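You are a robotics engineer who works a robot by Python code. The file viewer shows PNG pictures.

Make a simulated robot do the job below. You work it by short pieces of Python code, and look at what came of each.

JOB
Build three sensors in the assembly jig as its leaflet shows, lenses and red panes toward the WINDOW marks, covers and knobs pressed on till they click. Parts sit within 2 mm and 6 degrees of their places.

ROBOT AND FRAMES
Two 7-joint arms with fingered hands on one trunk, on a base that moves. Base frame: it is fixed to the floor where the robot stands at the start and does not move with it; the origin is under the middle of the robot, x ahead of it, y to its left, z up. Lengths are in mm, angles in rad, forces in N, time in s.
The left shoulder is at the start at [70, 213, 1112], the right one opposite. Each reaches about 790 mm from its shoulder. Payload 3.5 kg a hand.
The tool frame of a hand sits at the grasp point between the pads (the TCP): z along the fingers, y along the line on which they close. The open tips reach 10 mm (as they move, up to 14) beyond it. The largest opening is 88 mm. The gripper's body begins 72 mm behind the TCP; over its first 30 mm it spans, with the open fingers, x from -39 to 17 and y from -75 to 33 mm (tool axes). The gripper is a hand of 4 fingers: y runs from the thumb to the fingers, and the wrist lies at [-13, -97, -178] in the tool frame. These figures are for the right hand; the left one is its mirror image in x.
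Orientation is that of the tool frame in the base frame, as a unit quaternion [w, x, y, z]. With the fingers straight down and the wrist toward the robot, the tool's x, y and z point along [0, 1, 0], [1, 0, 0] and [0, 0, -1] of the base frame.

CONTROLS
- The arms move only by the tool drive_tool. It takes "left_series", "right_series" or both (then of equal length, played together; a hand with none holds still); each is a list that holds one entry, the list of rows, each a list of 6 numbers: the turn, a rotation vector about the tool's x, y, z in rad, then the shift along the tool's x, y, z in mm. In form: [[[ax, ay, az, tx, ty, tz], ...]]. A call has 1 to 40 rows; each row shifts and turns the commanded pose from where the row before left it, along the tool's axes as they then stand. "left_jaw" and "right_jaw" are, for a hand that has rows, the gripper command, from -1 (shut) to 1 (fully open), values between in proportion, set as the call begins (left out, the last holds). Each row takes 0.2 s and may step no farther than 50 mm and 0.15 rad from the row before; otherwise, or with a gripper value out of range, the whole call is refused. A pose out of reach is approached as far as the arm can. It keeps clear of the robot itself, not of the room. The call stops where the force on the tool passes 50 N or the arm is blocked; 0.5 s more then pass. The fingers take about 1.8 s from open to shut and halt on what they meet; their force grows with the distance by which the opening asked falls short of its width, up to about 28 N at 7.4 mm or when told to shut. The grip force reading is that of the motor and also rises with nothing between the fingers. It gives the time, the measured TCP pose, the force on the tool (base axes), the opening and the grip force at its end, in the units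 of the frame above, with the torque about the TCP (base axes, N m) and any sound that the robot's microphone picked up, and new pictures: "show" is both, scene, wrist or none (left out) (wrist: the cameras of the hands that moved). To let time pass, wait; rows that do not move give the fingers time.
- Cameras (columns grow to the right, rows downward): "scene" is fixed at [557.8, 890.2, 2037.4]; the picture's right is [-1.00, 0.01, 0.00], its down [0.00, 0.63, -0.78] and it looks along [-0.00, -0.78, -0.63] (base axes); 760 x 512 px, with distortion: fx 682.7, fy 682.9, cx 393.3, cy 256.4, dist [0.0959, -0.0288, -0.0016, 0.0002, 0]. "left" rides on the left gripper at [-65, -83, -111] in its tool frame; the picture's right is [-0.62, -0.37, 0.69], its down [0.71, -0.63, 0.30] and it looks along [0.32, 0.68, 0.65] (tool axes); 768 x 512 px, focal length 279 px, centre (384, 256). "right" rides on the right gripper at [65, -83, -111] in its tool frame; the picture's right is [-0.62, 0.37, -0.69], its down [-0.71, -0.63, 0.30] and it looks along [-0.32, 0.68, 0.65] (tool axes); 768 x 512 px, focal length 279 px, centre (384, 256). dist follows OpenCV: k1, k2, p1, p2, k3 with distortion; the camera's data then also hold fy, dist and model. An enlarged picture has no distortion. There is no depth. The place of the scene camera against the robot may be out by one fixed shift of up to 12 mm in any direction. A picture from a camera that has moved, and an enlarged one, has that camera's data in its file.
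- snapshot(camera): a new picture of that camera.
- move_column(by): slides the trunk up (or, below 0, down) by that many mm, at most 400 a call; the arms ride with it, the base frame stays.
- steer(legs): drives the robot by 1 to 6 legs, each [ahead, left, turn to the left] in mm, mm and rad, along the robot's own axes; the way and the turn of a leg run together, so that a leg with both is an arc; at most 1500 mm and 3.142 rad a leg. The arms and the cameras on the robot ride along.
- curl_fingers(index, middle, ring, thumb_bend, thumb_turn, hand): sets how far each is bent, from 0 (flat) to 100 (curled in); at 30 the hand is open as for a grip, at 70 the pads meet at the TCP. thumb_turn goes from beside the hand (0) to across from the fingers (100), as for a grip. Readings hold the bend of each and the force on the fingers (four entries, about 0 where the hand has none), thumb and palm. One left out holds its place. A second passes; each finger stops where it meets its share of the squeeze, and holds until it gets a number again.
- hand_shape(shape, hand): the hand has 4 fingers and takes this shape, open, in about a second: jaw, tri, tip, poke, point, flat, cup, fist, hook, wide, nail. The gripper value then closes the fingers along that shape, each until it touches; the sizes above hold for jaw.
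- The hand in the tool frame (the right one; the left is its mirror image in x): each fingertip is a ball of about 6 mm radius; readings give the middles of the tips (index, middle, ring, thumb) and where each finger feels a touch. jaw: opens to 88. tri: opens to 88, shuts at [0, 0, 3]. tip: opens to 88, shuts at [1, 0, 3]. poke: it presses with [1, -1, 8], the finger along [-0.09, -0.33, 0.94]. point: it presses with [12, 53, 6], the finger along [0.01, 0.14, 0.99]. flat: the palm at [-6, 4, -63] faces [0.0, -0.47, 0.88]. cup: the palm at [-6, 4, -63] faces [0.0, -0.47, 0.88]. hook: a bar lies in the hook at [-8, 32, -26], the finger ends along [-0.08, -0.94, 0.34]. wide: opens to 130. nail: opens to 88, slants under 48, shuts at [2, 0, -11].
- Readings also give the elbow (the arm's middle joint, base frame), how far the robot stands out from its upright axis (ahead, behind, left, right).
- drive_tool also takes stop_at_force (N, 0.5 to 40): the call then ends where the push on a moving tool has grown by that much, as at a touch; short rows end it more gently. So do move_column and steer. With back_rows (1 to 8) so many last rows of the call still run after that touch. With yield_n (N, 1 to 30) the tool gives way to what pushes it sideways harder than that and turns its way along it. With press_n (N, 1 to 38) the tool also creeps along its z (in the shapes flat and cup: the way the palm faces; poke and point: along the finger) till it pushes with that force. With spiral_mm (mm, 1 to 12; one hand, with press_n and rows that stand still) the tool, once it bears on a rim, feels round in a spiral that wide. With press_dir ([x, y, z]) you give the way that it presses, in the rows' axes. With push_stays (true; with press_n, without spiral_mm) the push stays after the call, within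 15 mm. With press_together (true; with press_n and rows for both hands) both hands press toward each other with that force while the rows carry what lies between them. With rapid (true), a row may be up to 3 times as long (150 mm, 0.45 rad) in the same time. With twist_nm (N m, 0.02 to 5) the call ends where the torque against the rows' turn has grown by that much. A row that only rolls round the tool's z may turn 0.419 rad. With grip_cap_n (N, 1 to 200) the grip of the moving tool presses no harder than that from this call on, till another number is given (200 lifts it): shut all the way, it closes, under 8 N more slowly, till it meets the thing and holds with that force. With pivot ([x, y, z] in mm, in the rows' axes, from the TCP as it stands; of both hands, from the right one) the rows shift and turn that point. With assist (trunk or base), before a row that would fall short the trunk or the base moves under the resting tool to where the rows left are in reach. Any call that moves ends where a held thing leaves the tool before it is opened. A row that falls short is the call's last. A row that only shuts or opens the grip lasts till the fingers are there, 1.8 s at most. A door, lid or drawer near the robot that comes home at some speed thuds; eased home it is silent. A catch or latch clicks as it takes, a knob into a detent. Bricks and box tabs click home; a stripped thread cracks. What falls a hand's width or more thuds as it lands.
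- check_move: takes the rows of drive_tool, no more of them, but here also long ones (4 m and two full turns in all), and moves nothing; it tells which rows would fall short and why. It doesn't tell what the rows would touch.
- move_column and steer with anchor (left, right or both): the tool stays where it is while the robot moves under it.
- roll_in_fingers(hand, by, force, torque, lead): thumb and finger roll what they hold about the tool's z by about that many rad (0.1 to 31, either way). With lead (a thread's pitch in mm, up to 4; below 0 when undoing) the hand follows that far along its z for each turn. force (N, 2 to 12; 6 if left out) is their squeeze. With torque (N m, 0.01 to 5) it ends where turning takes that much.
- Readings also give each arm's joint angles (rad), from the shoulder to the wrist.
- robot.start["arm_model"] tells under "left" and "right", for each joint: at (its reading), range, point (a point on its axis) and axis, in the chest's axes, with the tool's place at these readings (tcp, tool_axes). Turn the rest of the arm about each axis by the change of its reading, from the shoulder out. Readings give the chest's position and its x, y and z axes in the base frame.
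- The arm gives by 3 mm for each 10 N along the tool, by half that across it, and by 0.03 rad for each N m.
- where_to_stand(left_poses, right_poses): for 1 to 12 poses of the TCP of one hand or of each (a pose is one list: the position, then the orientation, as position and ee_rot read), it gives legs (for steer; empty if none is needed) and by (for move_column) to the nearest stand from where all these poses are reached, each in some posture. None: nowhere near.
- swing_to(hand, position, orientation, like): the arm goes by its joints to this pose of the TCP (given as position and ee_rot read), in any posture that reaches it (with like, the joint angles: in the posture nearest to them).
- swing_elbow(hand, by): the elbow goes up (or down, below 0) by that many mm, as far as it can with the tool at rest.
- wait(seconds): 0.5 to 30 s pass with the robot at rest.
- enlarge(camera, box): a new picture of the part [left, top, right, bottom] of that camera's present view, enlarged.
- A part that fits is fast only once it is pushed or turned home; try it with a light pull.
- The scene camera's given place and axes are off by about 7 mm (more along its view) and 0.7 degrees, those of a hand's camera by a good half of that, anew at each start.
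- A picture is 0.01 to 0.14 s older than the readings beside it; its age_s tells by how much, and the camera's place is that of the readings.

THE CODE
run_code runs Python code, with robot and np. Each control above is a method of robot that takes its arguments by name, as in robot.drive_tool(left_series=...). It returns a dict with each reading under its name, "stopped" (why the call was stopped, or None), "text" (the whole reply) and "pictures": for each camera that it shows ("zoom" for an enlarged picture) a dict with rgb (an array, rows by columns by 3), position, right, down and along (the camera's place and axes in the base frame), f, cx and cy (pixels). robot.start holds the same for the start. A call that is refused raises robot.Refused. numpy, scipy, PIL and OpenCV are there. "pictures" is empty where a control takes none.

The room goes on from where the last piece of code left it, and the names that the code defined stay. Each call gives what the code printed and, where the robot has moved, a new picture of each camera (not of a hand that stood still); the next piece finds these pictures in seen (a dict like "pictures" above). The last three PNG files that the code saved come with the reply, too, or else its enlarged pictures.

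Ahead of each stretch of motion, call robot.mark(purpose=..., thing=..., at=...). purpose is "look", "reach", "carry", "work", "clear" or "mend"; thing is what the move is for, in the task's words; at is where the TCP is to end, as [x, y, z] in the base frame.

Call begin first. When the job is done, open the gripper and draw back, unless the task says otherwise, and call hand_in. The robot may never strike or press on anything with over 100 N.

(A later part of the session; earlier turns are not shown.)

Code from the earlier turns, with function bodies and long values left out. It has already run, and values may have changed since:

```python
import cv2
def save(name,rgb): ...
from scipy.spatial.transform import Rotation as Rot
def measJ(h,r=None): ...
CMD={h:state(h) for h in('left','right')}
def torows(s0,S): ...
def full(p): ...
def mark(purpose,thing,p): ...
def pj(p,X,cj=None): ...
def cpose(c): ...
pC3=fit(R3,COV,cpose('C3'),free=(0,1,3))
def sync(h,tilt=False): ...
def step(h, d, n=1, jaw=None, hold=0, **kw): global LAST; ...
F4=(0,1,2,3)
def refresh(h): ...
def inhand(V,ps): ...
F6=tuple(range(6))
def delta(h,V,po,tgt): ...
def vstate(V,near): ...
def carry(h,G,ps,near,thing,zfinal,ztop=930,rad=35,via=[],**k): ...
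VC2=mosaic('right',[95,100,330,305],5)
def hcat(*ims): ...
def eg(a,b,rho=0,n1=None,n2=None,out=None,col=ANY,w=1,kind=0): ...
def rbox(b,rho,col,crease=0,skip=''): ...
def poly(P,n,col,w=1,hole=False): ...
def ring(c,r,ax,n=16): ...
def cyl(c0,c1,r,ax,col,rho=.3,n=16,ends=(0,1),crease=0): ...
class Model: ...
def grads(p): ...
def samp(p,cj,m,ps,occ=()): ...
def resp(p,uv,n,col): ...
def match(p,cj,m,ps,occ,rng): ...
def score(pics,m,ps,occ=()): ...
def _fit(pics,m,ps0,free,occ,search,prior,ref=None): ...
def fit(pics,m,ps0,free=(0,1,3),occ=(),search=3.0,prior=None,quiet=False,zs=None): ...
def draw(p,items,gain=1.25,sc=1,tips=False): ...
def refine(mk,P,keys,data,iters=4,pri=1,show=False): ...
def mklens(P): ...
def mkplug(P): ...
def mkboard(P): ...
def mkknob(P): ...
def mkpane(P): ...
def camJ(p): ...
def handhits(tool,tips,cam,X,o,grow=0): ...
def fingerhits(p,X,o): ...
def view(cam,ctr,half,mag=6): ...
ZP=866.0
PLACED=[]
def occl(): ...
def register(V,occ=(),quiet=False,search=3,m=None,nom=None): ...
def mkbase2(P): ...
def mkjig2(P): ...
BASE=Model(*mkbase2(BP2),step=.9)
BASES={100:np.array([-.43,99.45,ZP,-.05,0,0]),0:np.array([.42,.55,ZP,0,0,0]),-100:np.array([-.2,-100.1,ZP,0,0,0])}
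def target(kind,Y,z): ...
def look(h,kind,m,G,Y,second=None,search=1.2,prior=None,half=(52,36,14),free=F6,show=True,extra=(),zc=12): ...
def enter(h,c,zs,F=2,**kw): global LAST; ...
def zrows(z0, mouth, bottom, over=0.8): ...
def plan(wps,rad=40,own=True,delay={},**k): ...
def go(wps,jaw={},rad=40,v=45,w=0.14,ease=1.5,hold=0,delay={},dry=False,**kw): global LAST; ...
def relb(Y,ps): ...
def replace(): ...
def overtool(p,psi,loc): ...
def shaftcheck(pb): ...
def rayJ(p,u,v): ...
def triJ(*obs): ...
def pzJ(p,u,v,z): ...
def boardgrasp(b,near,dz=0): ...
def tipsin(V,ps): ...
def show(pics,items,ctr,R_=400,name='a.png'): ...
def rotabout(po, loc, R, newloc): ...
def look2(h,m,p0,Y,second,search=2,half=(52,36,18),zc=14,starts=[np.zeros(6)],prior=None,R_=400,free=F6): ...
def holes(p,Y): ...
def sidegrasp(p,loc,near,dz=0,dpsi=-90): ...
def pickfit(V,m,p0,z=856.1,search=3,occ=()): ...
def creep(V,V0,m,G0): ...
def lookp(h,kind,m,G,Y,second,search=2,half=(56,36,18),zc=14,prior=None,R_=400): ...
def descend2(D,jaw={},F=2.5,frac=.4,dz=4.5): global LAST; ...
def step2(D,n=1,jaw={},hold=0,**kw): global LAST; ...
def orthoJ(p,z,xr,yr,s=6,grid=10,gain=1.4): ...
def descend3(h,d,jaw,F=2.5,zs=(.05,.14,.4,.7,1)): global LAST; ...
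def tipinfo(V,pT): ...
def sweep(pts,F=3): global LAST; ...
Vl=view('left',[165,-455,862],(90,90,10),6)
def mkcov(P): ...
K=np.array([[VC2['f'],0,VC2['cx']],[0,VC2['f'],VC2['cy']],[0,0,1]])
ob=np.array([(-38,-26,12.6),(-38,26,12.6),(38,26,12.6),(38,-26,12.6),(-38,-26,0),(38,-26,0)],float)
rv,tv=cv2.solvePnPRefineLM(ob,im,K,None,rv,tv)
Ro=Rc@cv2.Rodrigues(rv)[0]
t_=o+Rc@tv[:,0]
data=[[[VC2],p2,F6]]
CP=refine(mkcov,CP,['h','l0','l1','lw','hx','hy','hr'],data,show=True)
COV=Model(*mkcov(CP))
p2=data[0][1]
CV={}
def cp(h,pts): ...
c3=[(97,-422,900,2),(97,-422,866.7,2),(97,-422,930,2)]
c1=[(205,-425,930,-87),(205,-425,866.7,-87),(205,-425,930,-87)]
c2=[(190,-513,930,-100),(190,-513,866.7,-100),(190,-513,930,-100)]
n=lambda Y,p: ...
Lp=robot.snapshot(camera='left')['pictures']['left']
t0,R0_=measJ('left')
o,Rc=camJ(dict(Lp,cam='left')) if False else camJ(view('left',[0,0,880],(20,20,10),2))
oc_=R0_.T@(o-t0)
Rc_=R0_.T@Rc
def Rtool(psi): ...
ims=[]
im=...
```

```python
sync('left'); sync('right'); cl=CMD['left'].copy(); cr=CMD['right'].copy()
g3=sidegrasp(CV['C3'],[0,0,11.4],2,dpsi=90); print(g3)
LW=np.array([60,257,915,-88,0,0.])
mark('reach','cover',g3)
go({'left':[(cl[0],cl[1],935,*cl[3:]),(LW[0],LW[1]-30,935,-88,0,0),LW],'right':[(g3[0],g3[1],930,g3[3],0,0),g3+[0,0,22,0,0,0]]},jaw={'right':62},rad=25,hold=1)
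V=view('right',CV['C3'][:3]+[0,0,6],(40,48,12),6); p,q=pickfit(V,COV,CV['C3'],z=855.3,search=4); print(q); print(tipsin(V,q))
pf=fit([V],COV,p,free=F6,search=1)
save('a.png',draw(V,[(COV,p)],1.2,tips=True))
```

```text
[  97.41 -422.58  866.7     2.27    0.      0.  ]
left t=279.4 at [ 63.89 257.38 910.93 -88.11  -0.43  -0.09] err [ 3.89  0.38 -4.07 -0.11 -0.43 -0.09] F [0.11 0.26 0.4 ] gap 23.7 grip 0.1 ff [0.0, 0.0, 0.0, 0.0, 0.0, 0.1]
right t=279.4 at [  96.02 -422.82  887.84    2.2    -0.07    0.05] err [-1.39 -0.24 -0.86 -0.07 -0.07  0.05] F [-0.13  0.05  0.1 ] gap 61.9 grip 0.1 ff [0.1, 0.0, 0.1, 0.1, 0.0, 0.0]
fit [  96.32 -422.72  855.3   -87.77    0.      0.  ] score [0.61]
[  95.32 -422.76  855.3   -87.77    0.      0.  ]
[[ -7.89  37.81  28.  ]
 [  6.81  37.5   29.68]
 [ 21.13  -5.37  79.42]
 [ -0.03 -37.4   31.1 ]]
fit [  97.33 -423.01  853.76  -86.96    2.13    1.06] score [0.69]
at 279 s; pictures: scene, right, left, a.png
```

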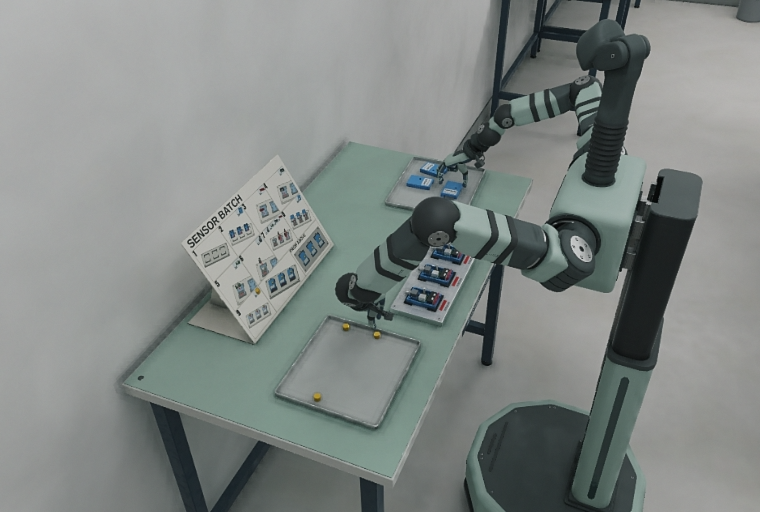

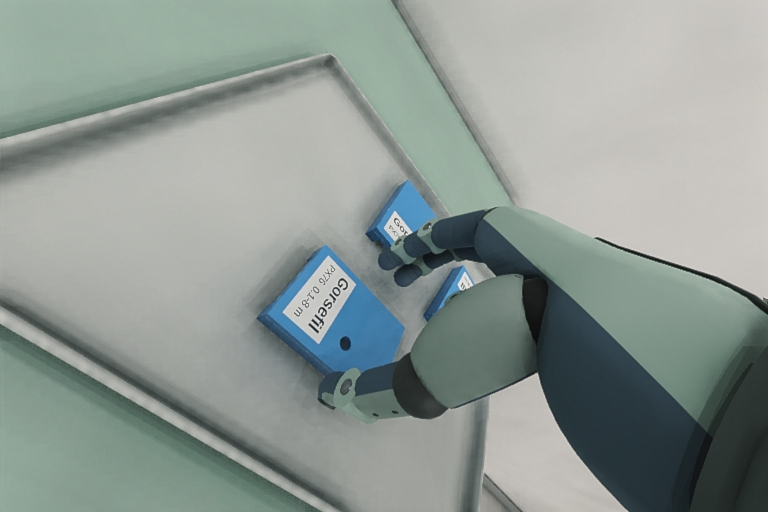

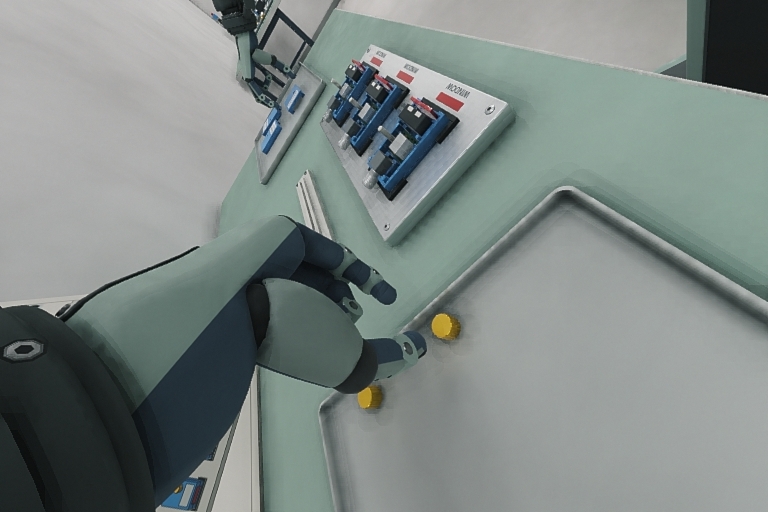

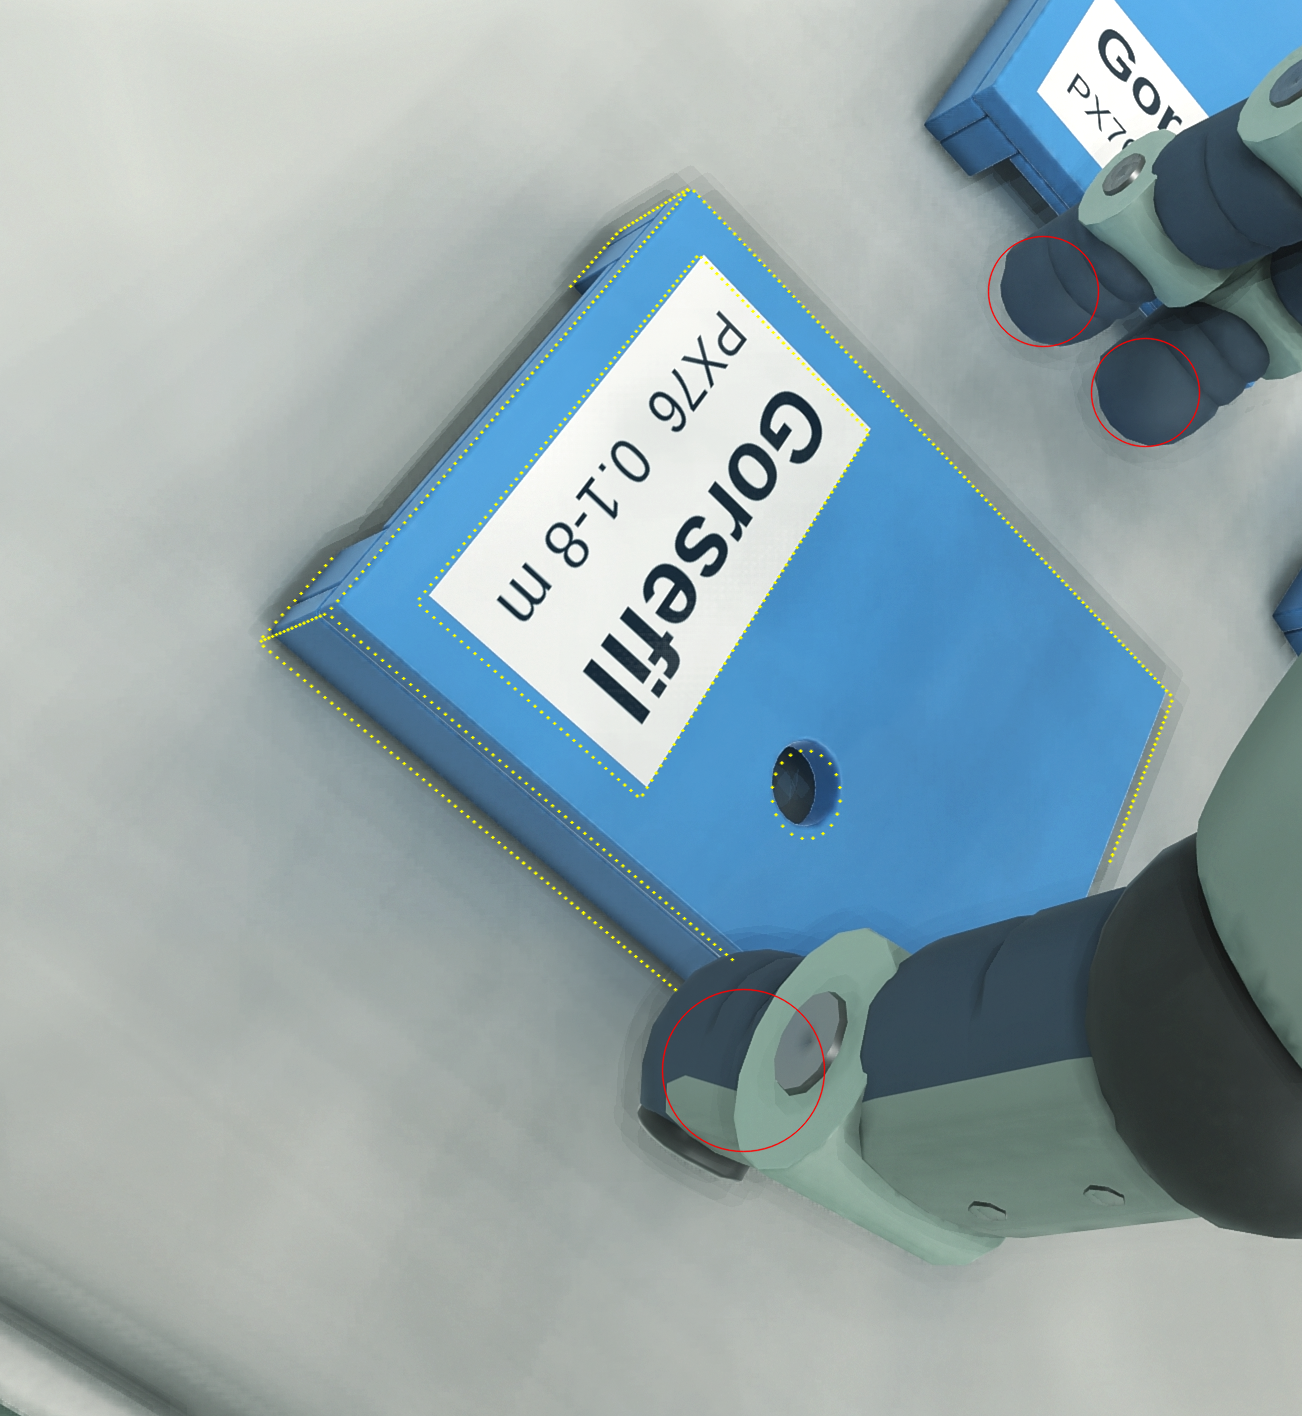

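```python
def covfit(V,p0):
    o,_=camJ(V); d=(p0[:3]-o); d/=np.linalg.norm(d); C=[]
    for s in (-3,0,2,4,6):
        p=p0.copy(); p[:3]+=d*s; p=fit([V],COV,p,free=F4,search=1.5,zs=(0,),quiet=True); p=fit([V],COV,p,free=F6,search=0,quiet=True); C.append((score([V],COV,p),p))
    sc,p=max(C,key=lambda c:c[0]); print('covfit',p,np.round([c[0] for c in C],2)); return p
pf=covfit(V,p); print(tipsin(V,pf),vstate(V,2))
save('a.png',draw(V,[(COV,pf)],1.2,tips=True))
```

```text
covfit [  98.15 -423.42  853.23  -87.7    -0.21    0.27] [0.69 0.84 0.84 0.84 0.84]
[[ -8.76  34.91  30.15]
 [  5.93  34.58  31.91]
 [ 19.96  -8.49  81.56]
 [ -1.01 -40.32  33.02]] [  96.02 -422.82  887.84    2.2    -0.07    0.05]
at 279 s; pictures: a.png
```

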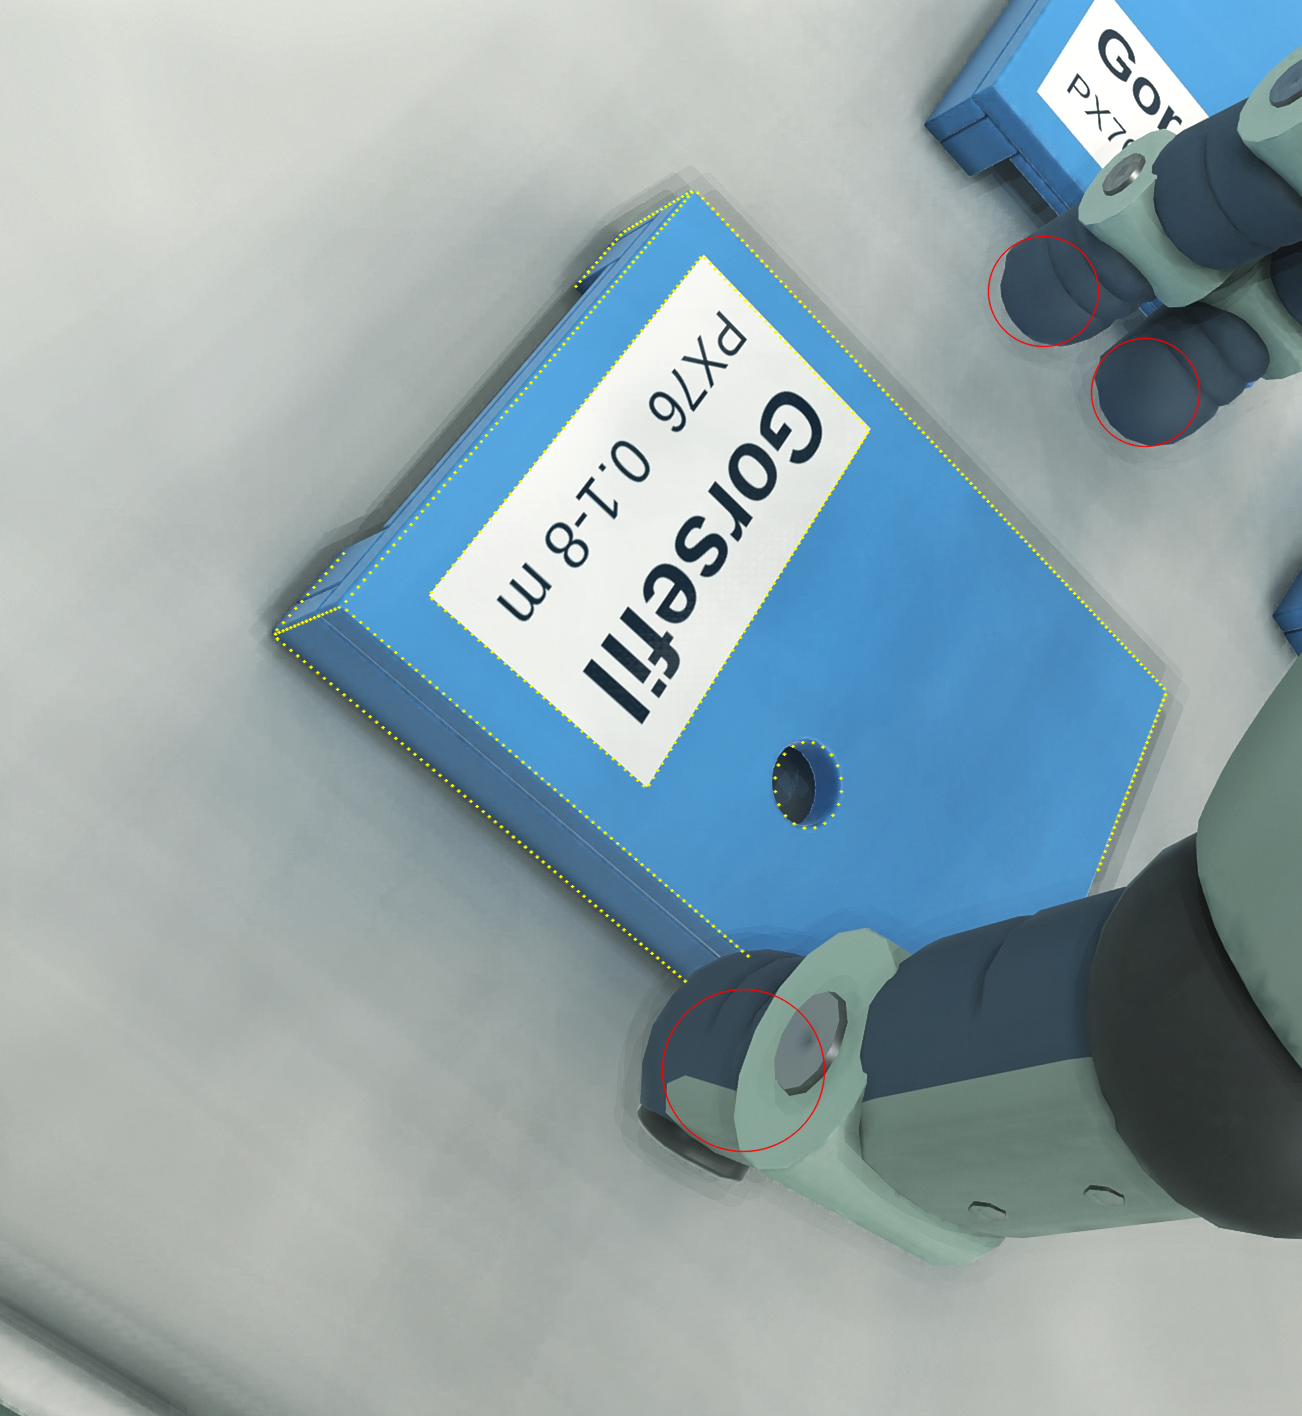

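```python
d=np.array([1.2,-.4,-22.0,0,0,0]); descend3('right',d,58,zs=(.12,.35,.6,.82,1))
V=view('right',pf[:3]+[0,0,6],(40,48,12),6); pf=covfit(V,pf); print(tipsin(V,pf),vstate(V,2))
save('a.png',draw(V,[(COV,pf)],1.2,tips=True))
```

```text
right t=280.9 at [  97.97 -422.05  866.19    2.19   -0.05   -0.02] err [-0.65  0.93 -0.51 -0.08 -0.05 -0.02] F [ 0.39 -0.16 -0.9 ] gap 57.5 grip 0.1 ff [0.0, 0.0, 0.0, 0.1, 0.1, 0.0]
None
covfit [  98.22 -422.94  854.36  -87.83   -0.2     0.28] [0.85 0.85 0.85 0.85 0.85]
[[ -7.85  34.36   8.04]
 [  6.35  34.16   9.01]
 [ 19.71  -7.24  57.71]
 [ -1.43 -35.55   9.57]] [  97.97 -422.05  866.19    2.19   -0.05   -0.02]
at 281 s; pictures: scene, right, a.png
```

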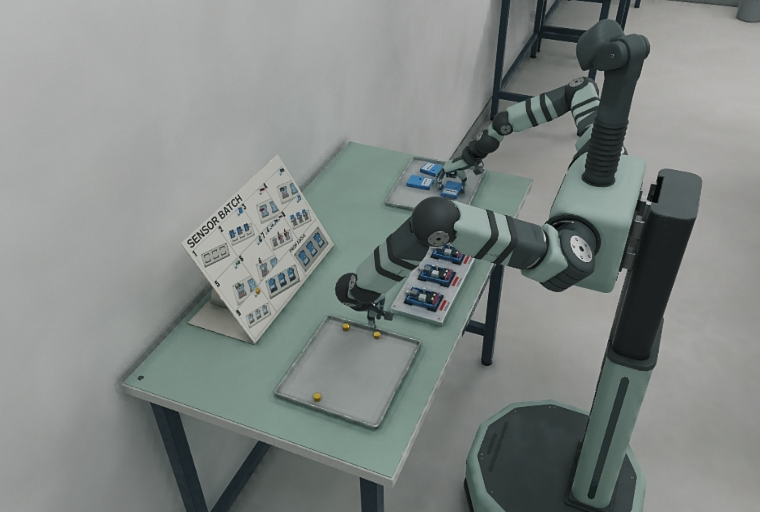

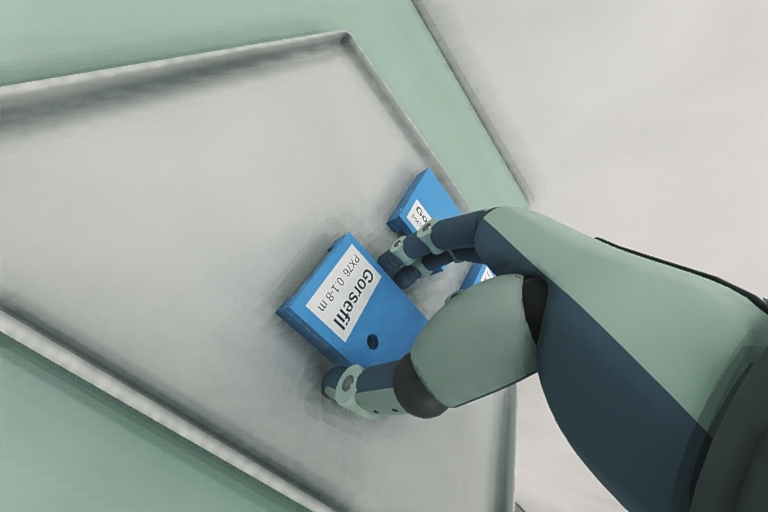

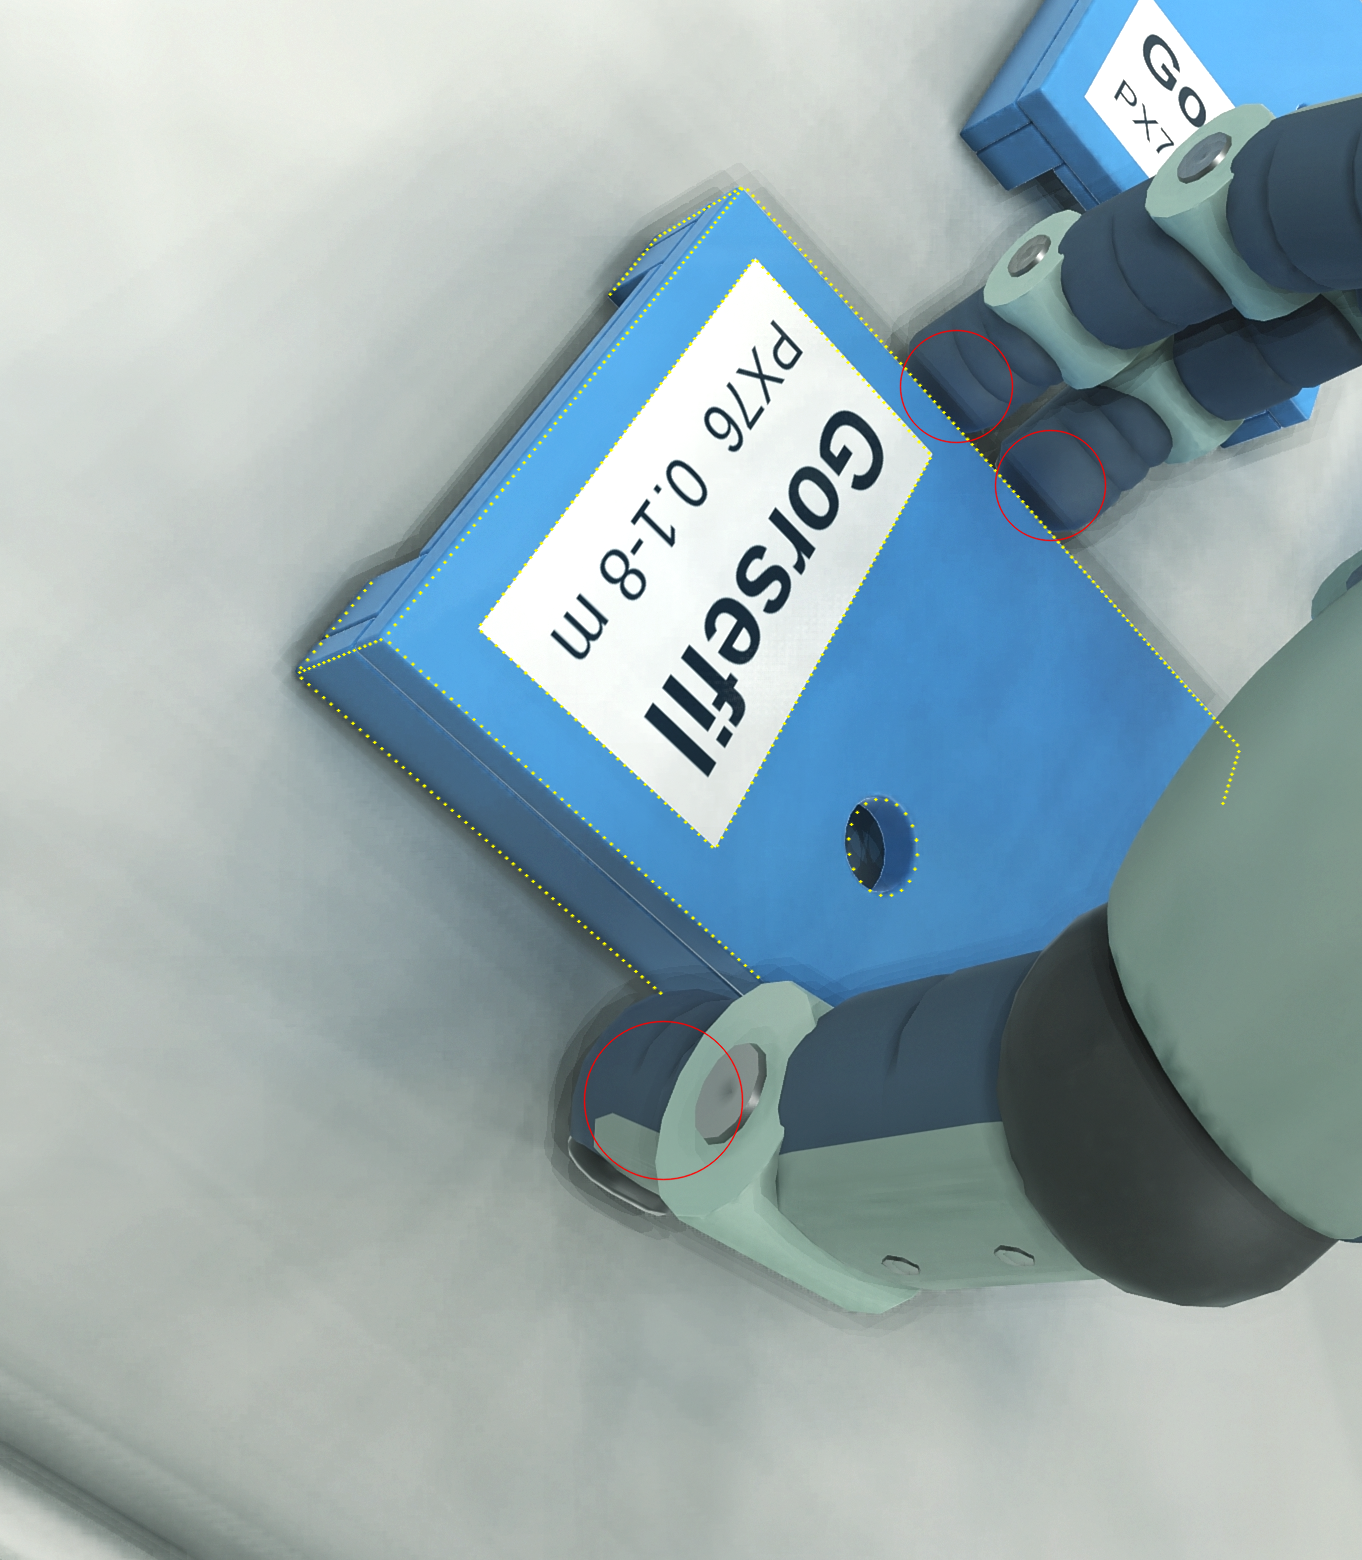

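```python
step2({'right':[0,0,-.9]},jaw={'right':0},hold=4,grip_cap_n=12)
tg=target('cover',100,36); mark('carry','cover',np.r_[tg[:2],ZP+24])
step('right',[0,0,14],n=2,hold=0)
V=view('right',pf[:3]+[0,0,20],(40,48,12),6); pf=covfit(V,pf+[0,0,14,0,0,0]); GC=inhand(V,pf); print(GC[0],tipsin(V,pf),vstate(V,2))
save('a.png',draw(V,[(COV,pf)],1.2,tips=True)[::2,::2])
```

```text
right t=282.9 at [  97.59 -421.99  866.03    2.19   -0.08   -0.01] err [-1.02  0.99  0.23 -0.08 -0.08 -0.01] F [0.78 0.21 0.2 ] gap 45.8 grip 12.1 ff [5.4, 5.8, 0.0, 0.1, 11.2, 0.0]
   [[6.5, 29.8, 2.7], [-7.3, 29.6, 3.0], [-20.8, -5.0, -52.9], [-0.2, -30.3, 1.5]] [[6.2, 26.5, 3.1], [-7.7, 26.4, 3.2], None, [0.4, -26.3, 2.1]]
right t=283.8 at [  95.44 -421.43  879.88    2.22   -0.1     0.05] err [-3.17  1.55  0.08 -0.05 -0.1   0.05] F [-0.17 -1.15  0.2 ] gap 45.8 grip 12.3 ff [5.4, 5.7, 0.1, 0.1, 11.2, 0.0]
covfit [  96.67 -422.09  868.37  -87.74    0.06    1.36] [0.87 0.87 0.87 0.87 0.49]
[-0.72  1.18 11.51] [[ -7.4   28.62   8.66]
 [  6.41  28.41   8.68]
 [ 19.46  -5.24  66.97]
 [ -0.77 -31.49   9.98]] [  95.44 -421.43  879.88    2.22   -0.1     0.05]
at 284 s; pictures: scene, right, a.png
```

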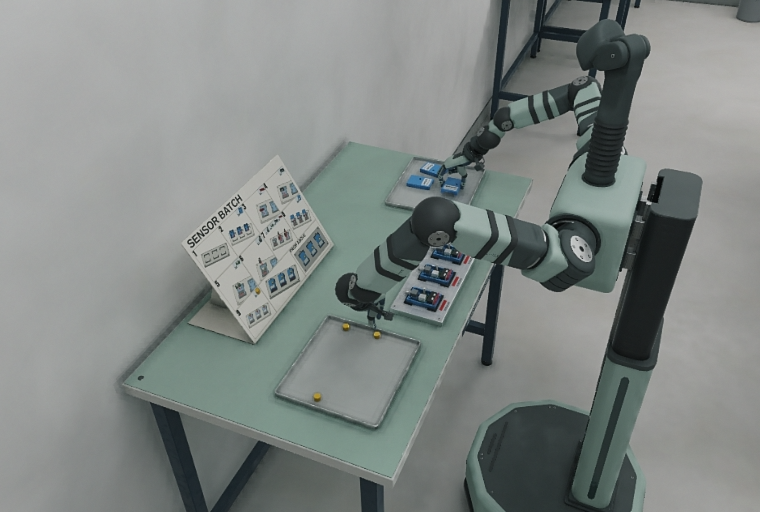

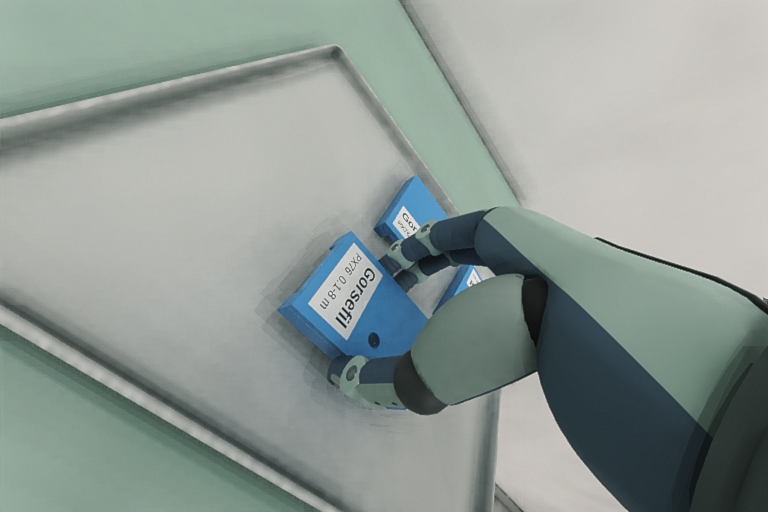

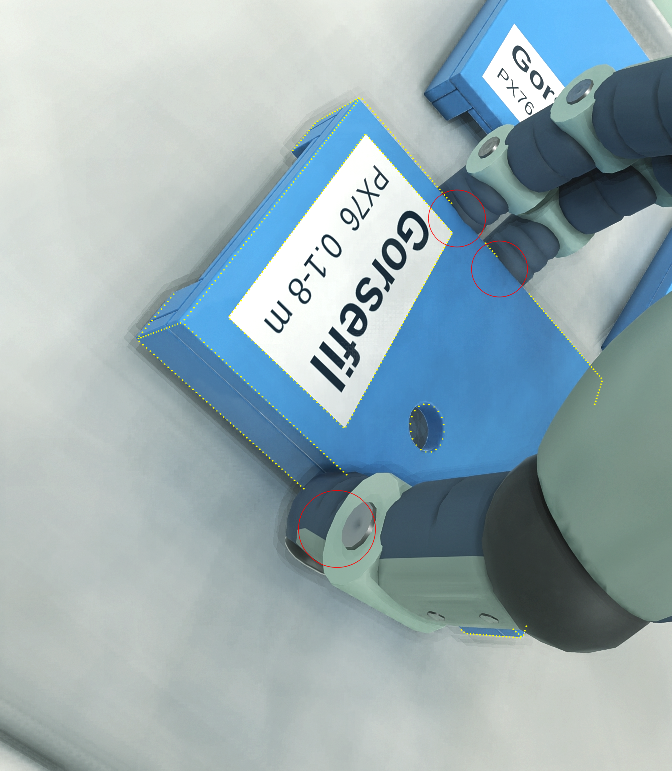

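```python
tg=target('cover',100,27); print(tg)
carry('right',GC,tg,90,'cover',ZP+12.7,ztop=938,rad=22,hold=2)
V,po,off,pics=lookp('right','cover',COV,GC,100,'left',search=2,half=(56,40,26),zc=18,R_=520)
```

```text
[ -0.48 100.45 893.     0.02   0.     0.  ]
right t=288.1 at [  1.05  99.84 904.71  89.68  -0.18  -1.5 ] err [ 2.5   0.58  0.22 -0.3  -0.14 -0.2 ] F [-0.25 -0.97  0.4 ] gap 45.5 grip 11.3 ff [5.4, 5.5, 0.0, 0.0, 11.1, 0.0]
  reg right [-0.48  2.42  0.12 -0.07] [-0.09 -0.08  0.37 -0.03 -0.13 -0.05] score 1.30
  reg left [-0.8  -0.49 -0.71  0.03] [ 0.01 -0.15  0.08  0.02 -0.1  -0.05] score 1.43
  base [ -0.55 100.27 866.    -0.31]
fit [  2.81  98.65 893.22  -0.43   0.11  -0.56] [1.]
   OFF [ 3.37 -1.62 27.22] yaw -0.12 tilt [ 0.11 -0.56]
   inhand [-1.04  1.18 11.26] [-0.17 -0.41 -0.24]
at 288 s; pictures: scene, right
```

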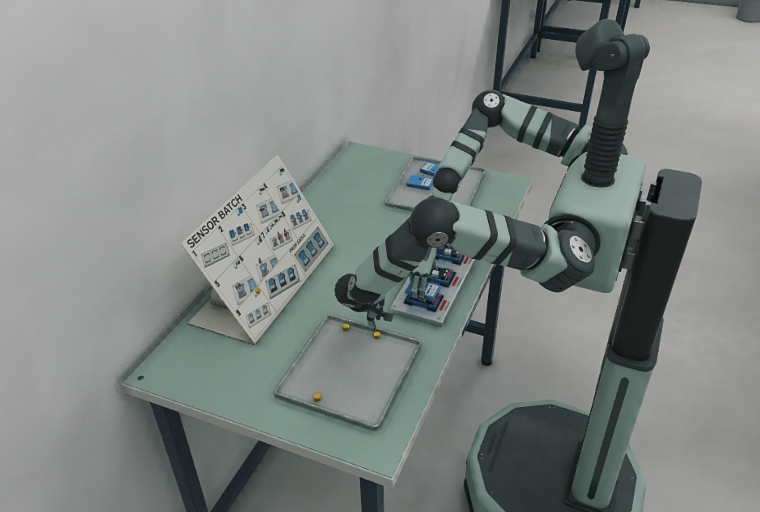

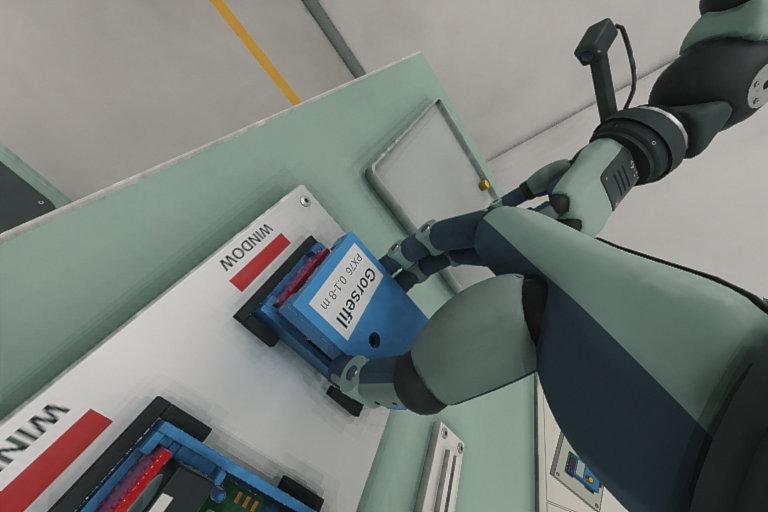

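```python
def show(pics,items,ctr,R_=400,name='a.png'):
    ims=[]
    for p in pics:
        im=draw(p,items,gain=1.3 if p['cam']!='left' else 1.6); u,v=pj(p,np.array(ctr[:3])+[0,0,2]).astype(int); r_=R_ if p is pics[0] else R_//2
        im=im[max(0,v-r_):v+r_,max(0,u-r_):u+r_]
        if p is not pics[0]: im=cv2.resize(im,None,fx=2,fy=2,interpolation=cv2.INTER_CUBIC)
        ims.append(im)
    im=hcat(*ims)
    if im.shape[1]>1700: s=1700/im.shape[1]; im=cv2.resize(im,None,fx=s,fy=s,interpolation=cv2.INTER_AREA)
    save(name,im)
show(pics,[(COV,po),(BASE,BASES[100])]+PLACED,po,640)
```

```text
at 288 s; pictures: a.png
```

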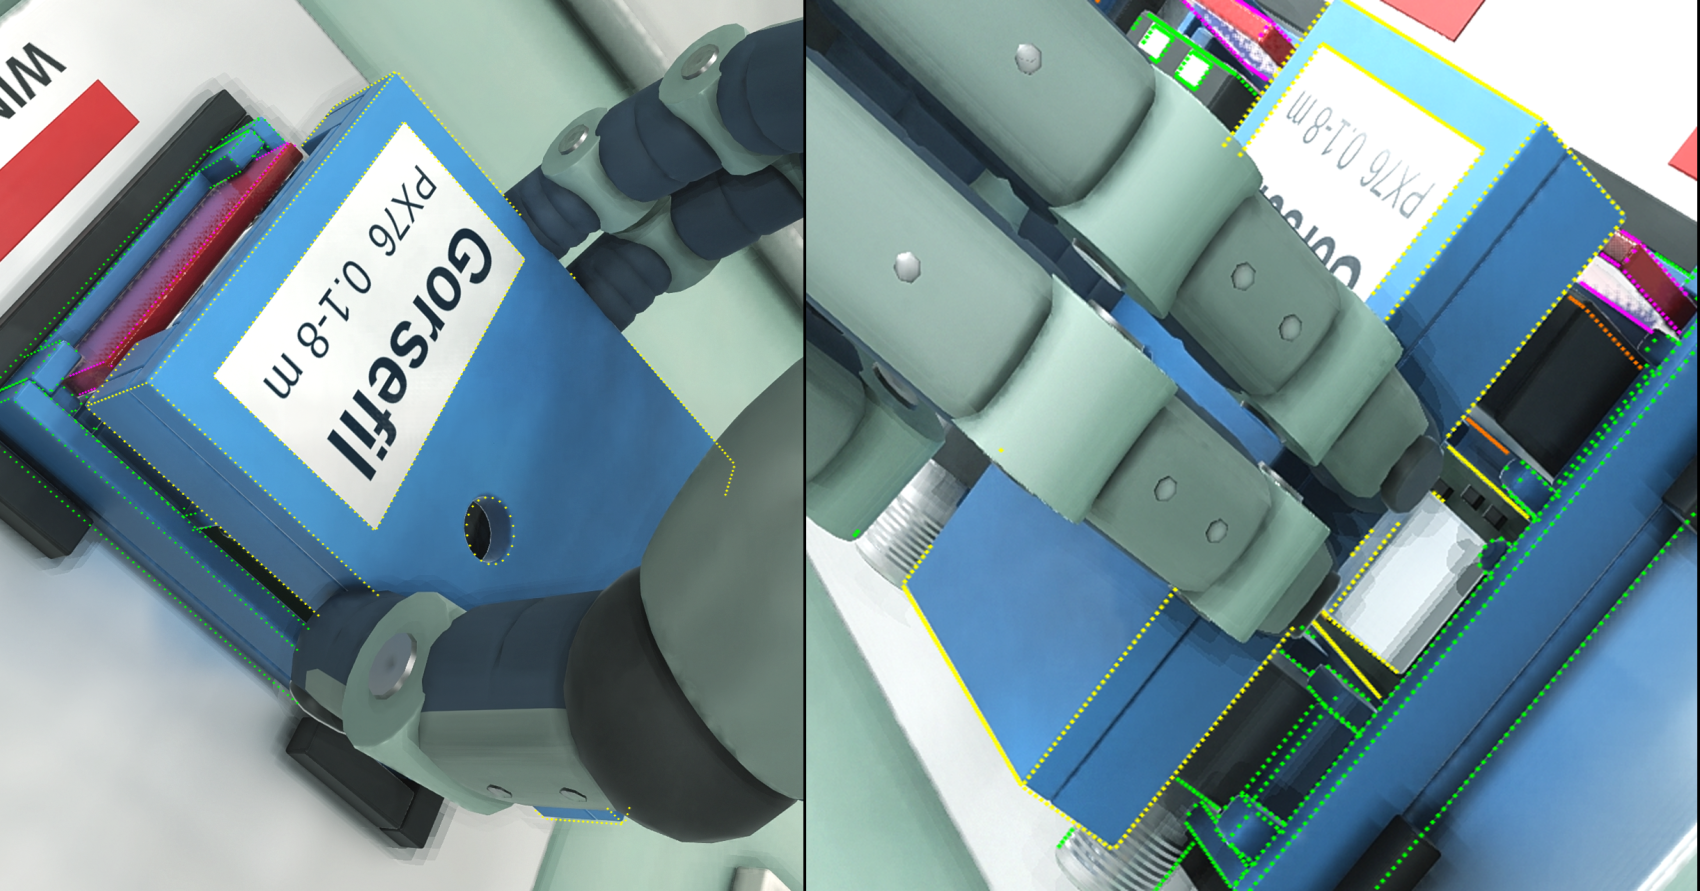

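```python
d=delta('right',V,po,target('cover',100,27.2)); print(d)
enter('right',d*[.72,.72,0,1,1,1],[.5,2,3,3])
V,po,off,pics=lookp('right','cover',COV,inhand(V,po),100,'left',search=2,half=(56,40,26),zc=18,R_=640)
```

```text
[-3.25  1.64 -0.01  0.12  0.1   0.56]
right t=289.1 at [ -1.31  99.19 901.29  90.21   0.02  -0.87] err [ 2.48 -1.26 -0.21  0.12 -0.05 -0.13] F [-0.41 -0.06 -0.1 ] gap 45.5 grip 11.5 ff [5.3, 5.7, 0.0, 0.0, 11.0, 0.0]
  reg right [-0.63  0.7   0.16 -0.08] [-0.04 -0.03  0.2  -0.   -0.1   0.03] score 1.32
  reg left [-0.9  -0.43 -0.72  0.03] [ 0.01 -0.18  0.1   0.03 -0.1  -0.08] score 1.42
  base [ -0.49 100.32 866.    -0.18]
fit [  0.41  99.63 889.89   0.03  -0.13  -0.02] [1.03]
   OFF [ 0.9  -0.69 23.89] yaw 0.22 tilt [-0.13 -0.02]
   inhand [-1.04  1.15 11.24] [-0.01 -0.01 -0.06]
at 289 s; pictures: scene, right, a.png
```

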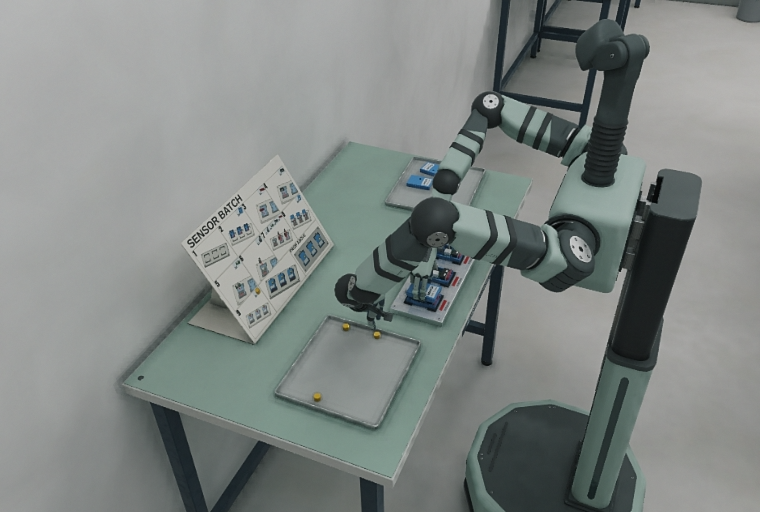

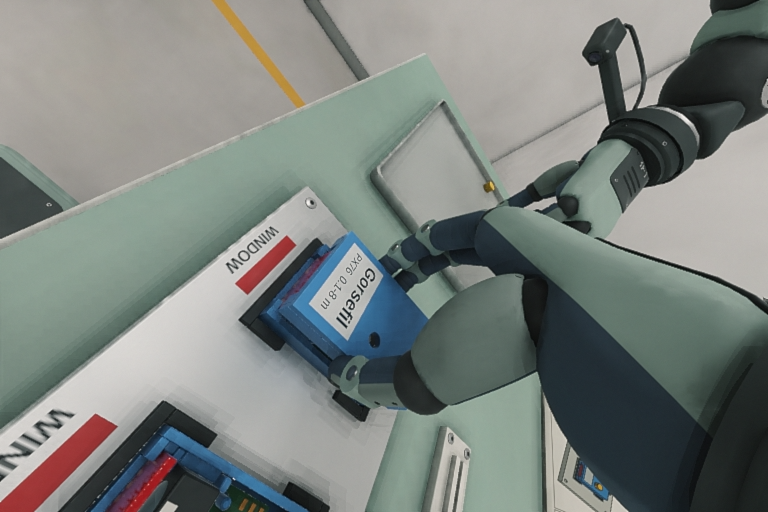

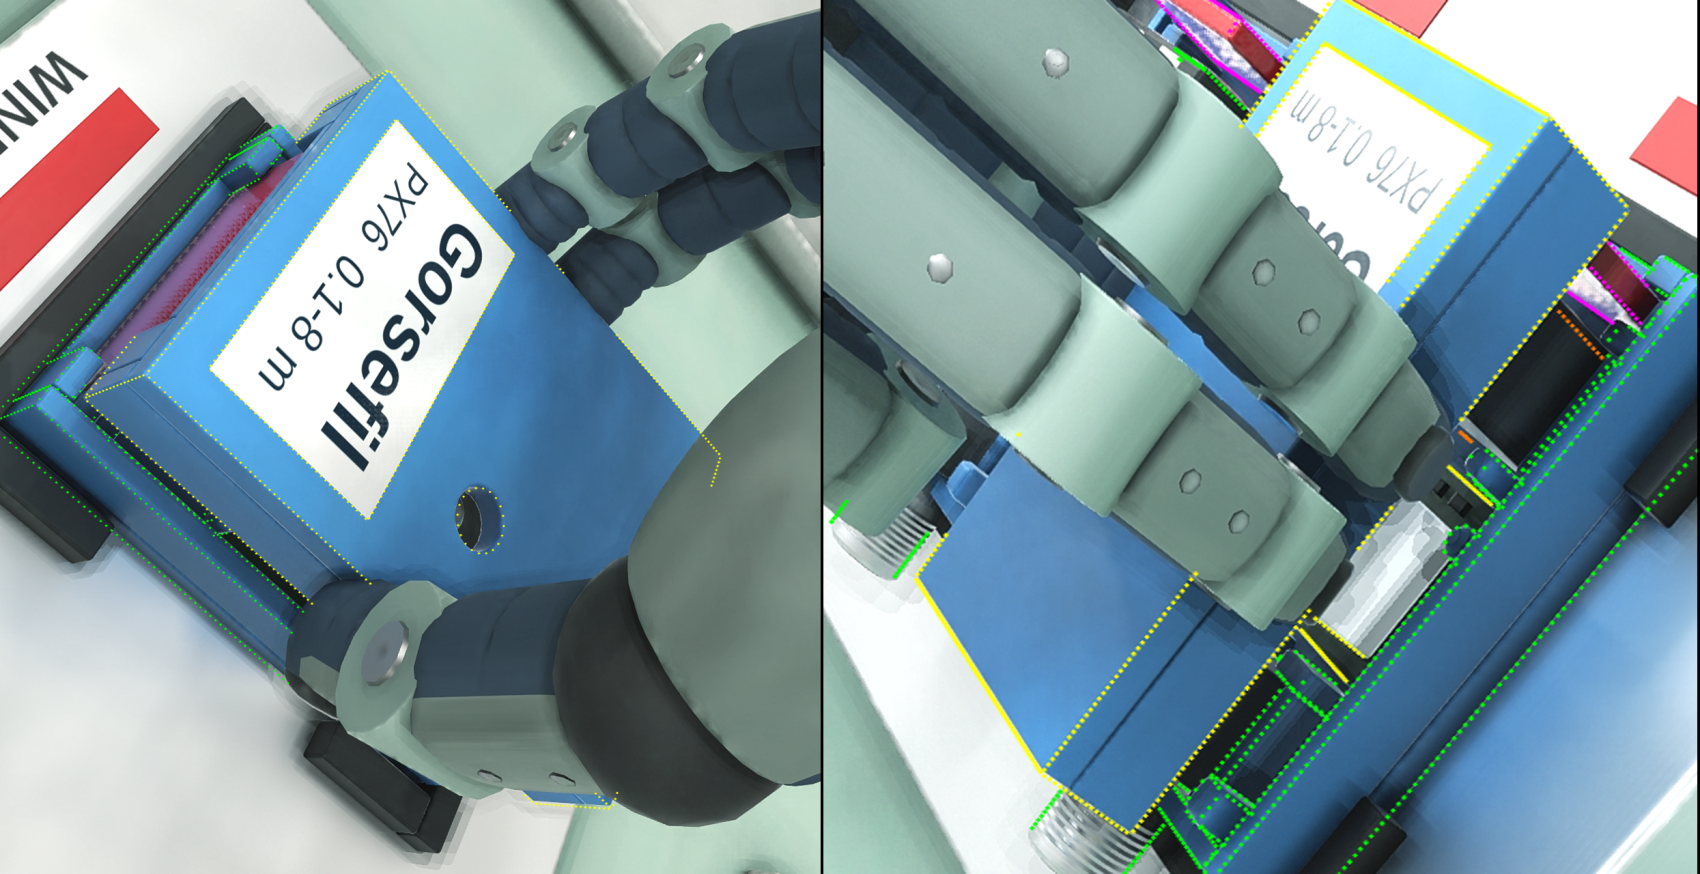

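```python
enter('right',[-.75,.6,0,-.15],[0,.7,1.5,2.4,3.4,4.6,5.8,5.8])
V,po,off,pics=lookp('right','cover',COV,inhand(V,po),100,'left',search=1,half=(56,40,26),zc=18,R_=640)
```

```text
right t=290.9 at [ -2.26 100.22 894.82  89.77   0.1   -0.75] err [ 2.29 -0.82 -0.87 -0.18  0.03 -0.  ] F [ 0.3 -0.2  0.2] gap 45.5 grip 12.2 ff [5.4, 5.6, 0.0, 0.1, 10.9, 0.0]
  reg right [-1.31  0.61  0.14 -0.05] [ 0.    0.04  0.02  0.01 -0.07  0.04] score 1.28
  reg left [-0.85 -0.36 -0.77  0.03] [ 0.01 -0.19  0.08  0.03 -0.1  -0.07] score 1.40
  base [ -0.53 100.16 866.    -0.14]
fit [  0.11 100.65 883.62  -0.48  -0.23   0.1 ] [0.97]
   OFF [ 0.65  0.49 17.62] yaw -0.34 tilt [-0.23  0.1 ]
   inhand [-0.99  1.12 11.19] [ 0.01  0.01 -0.02]
at 291 s; pictures: scene, right, a.png
```

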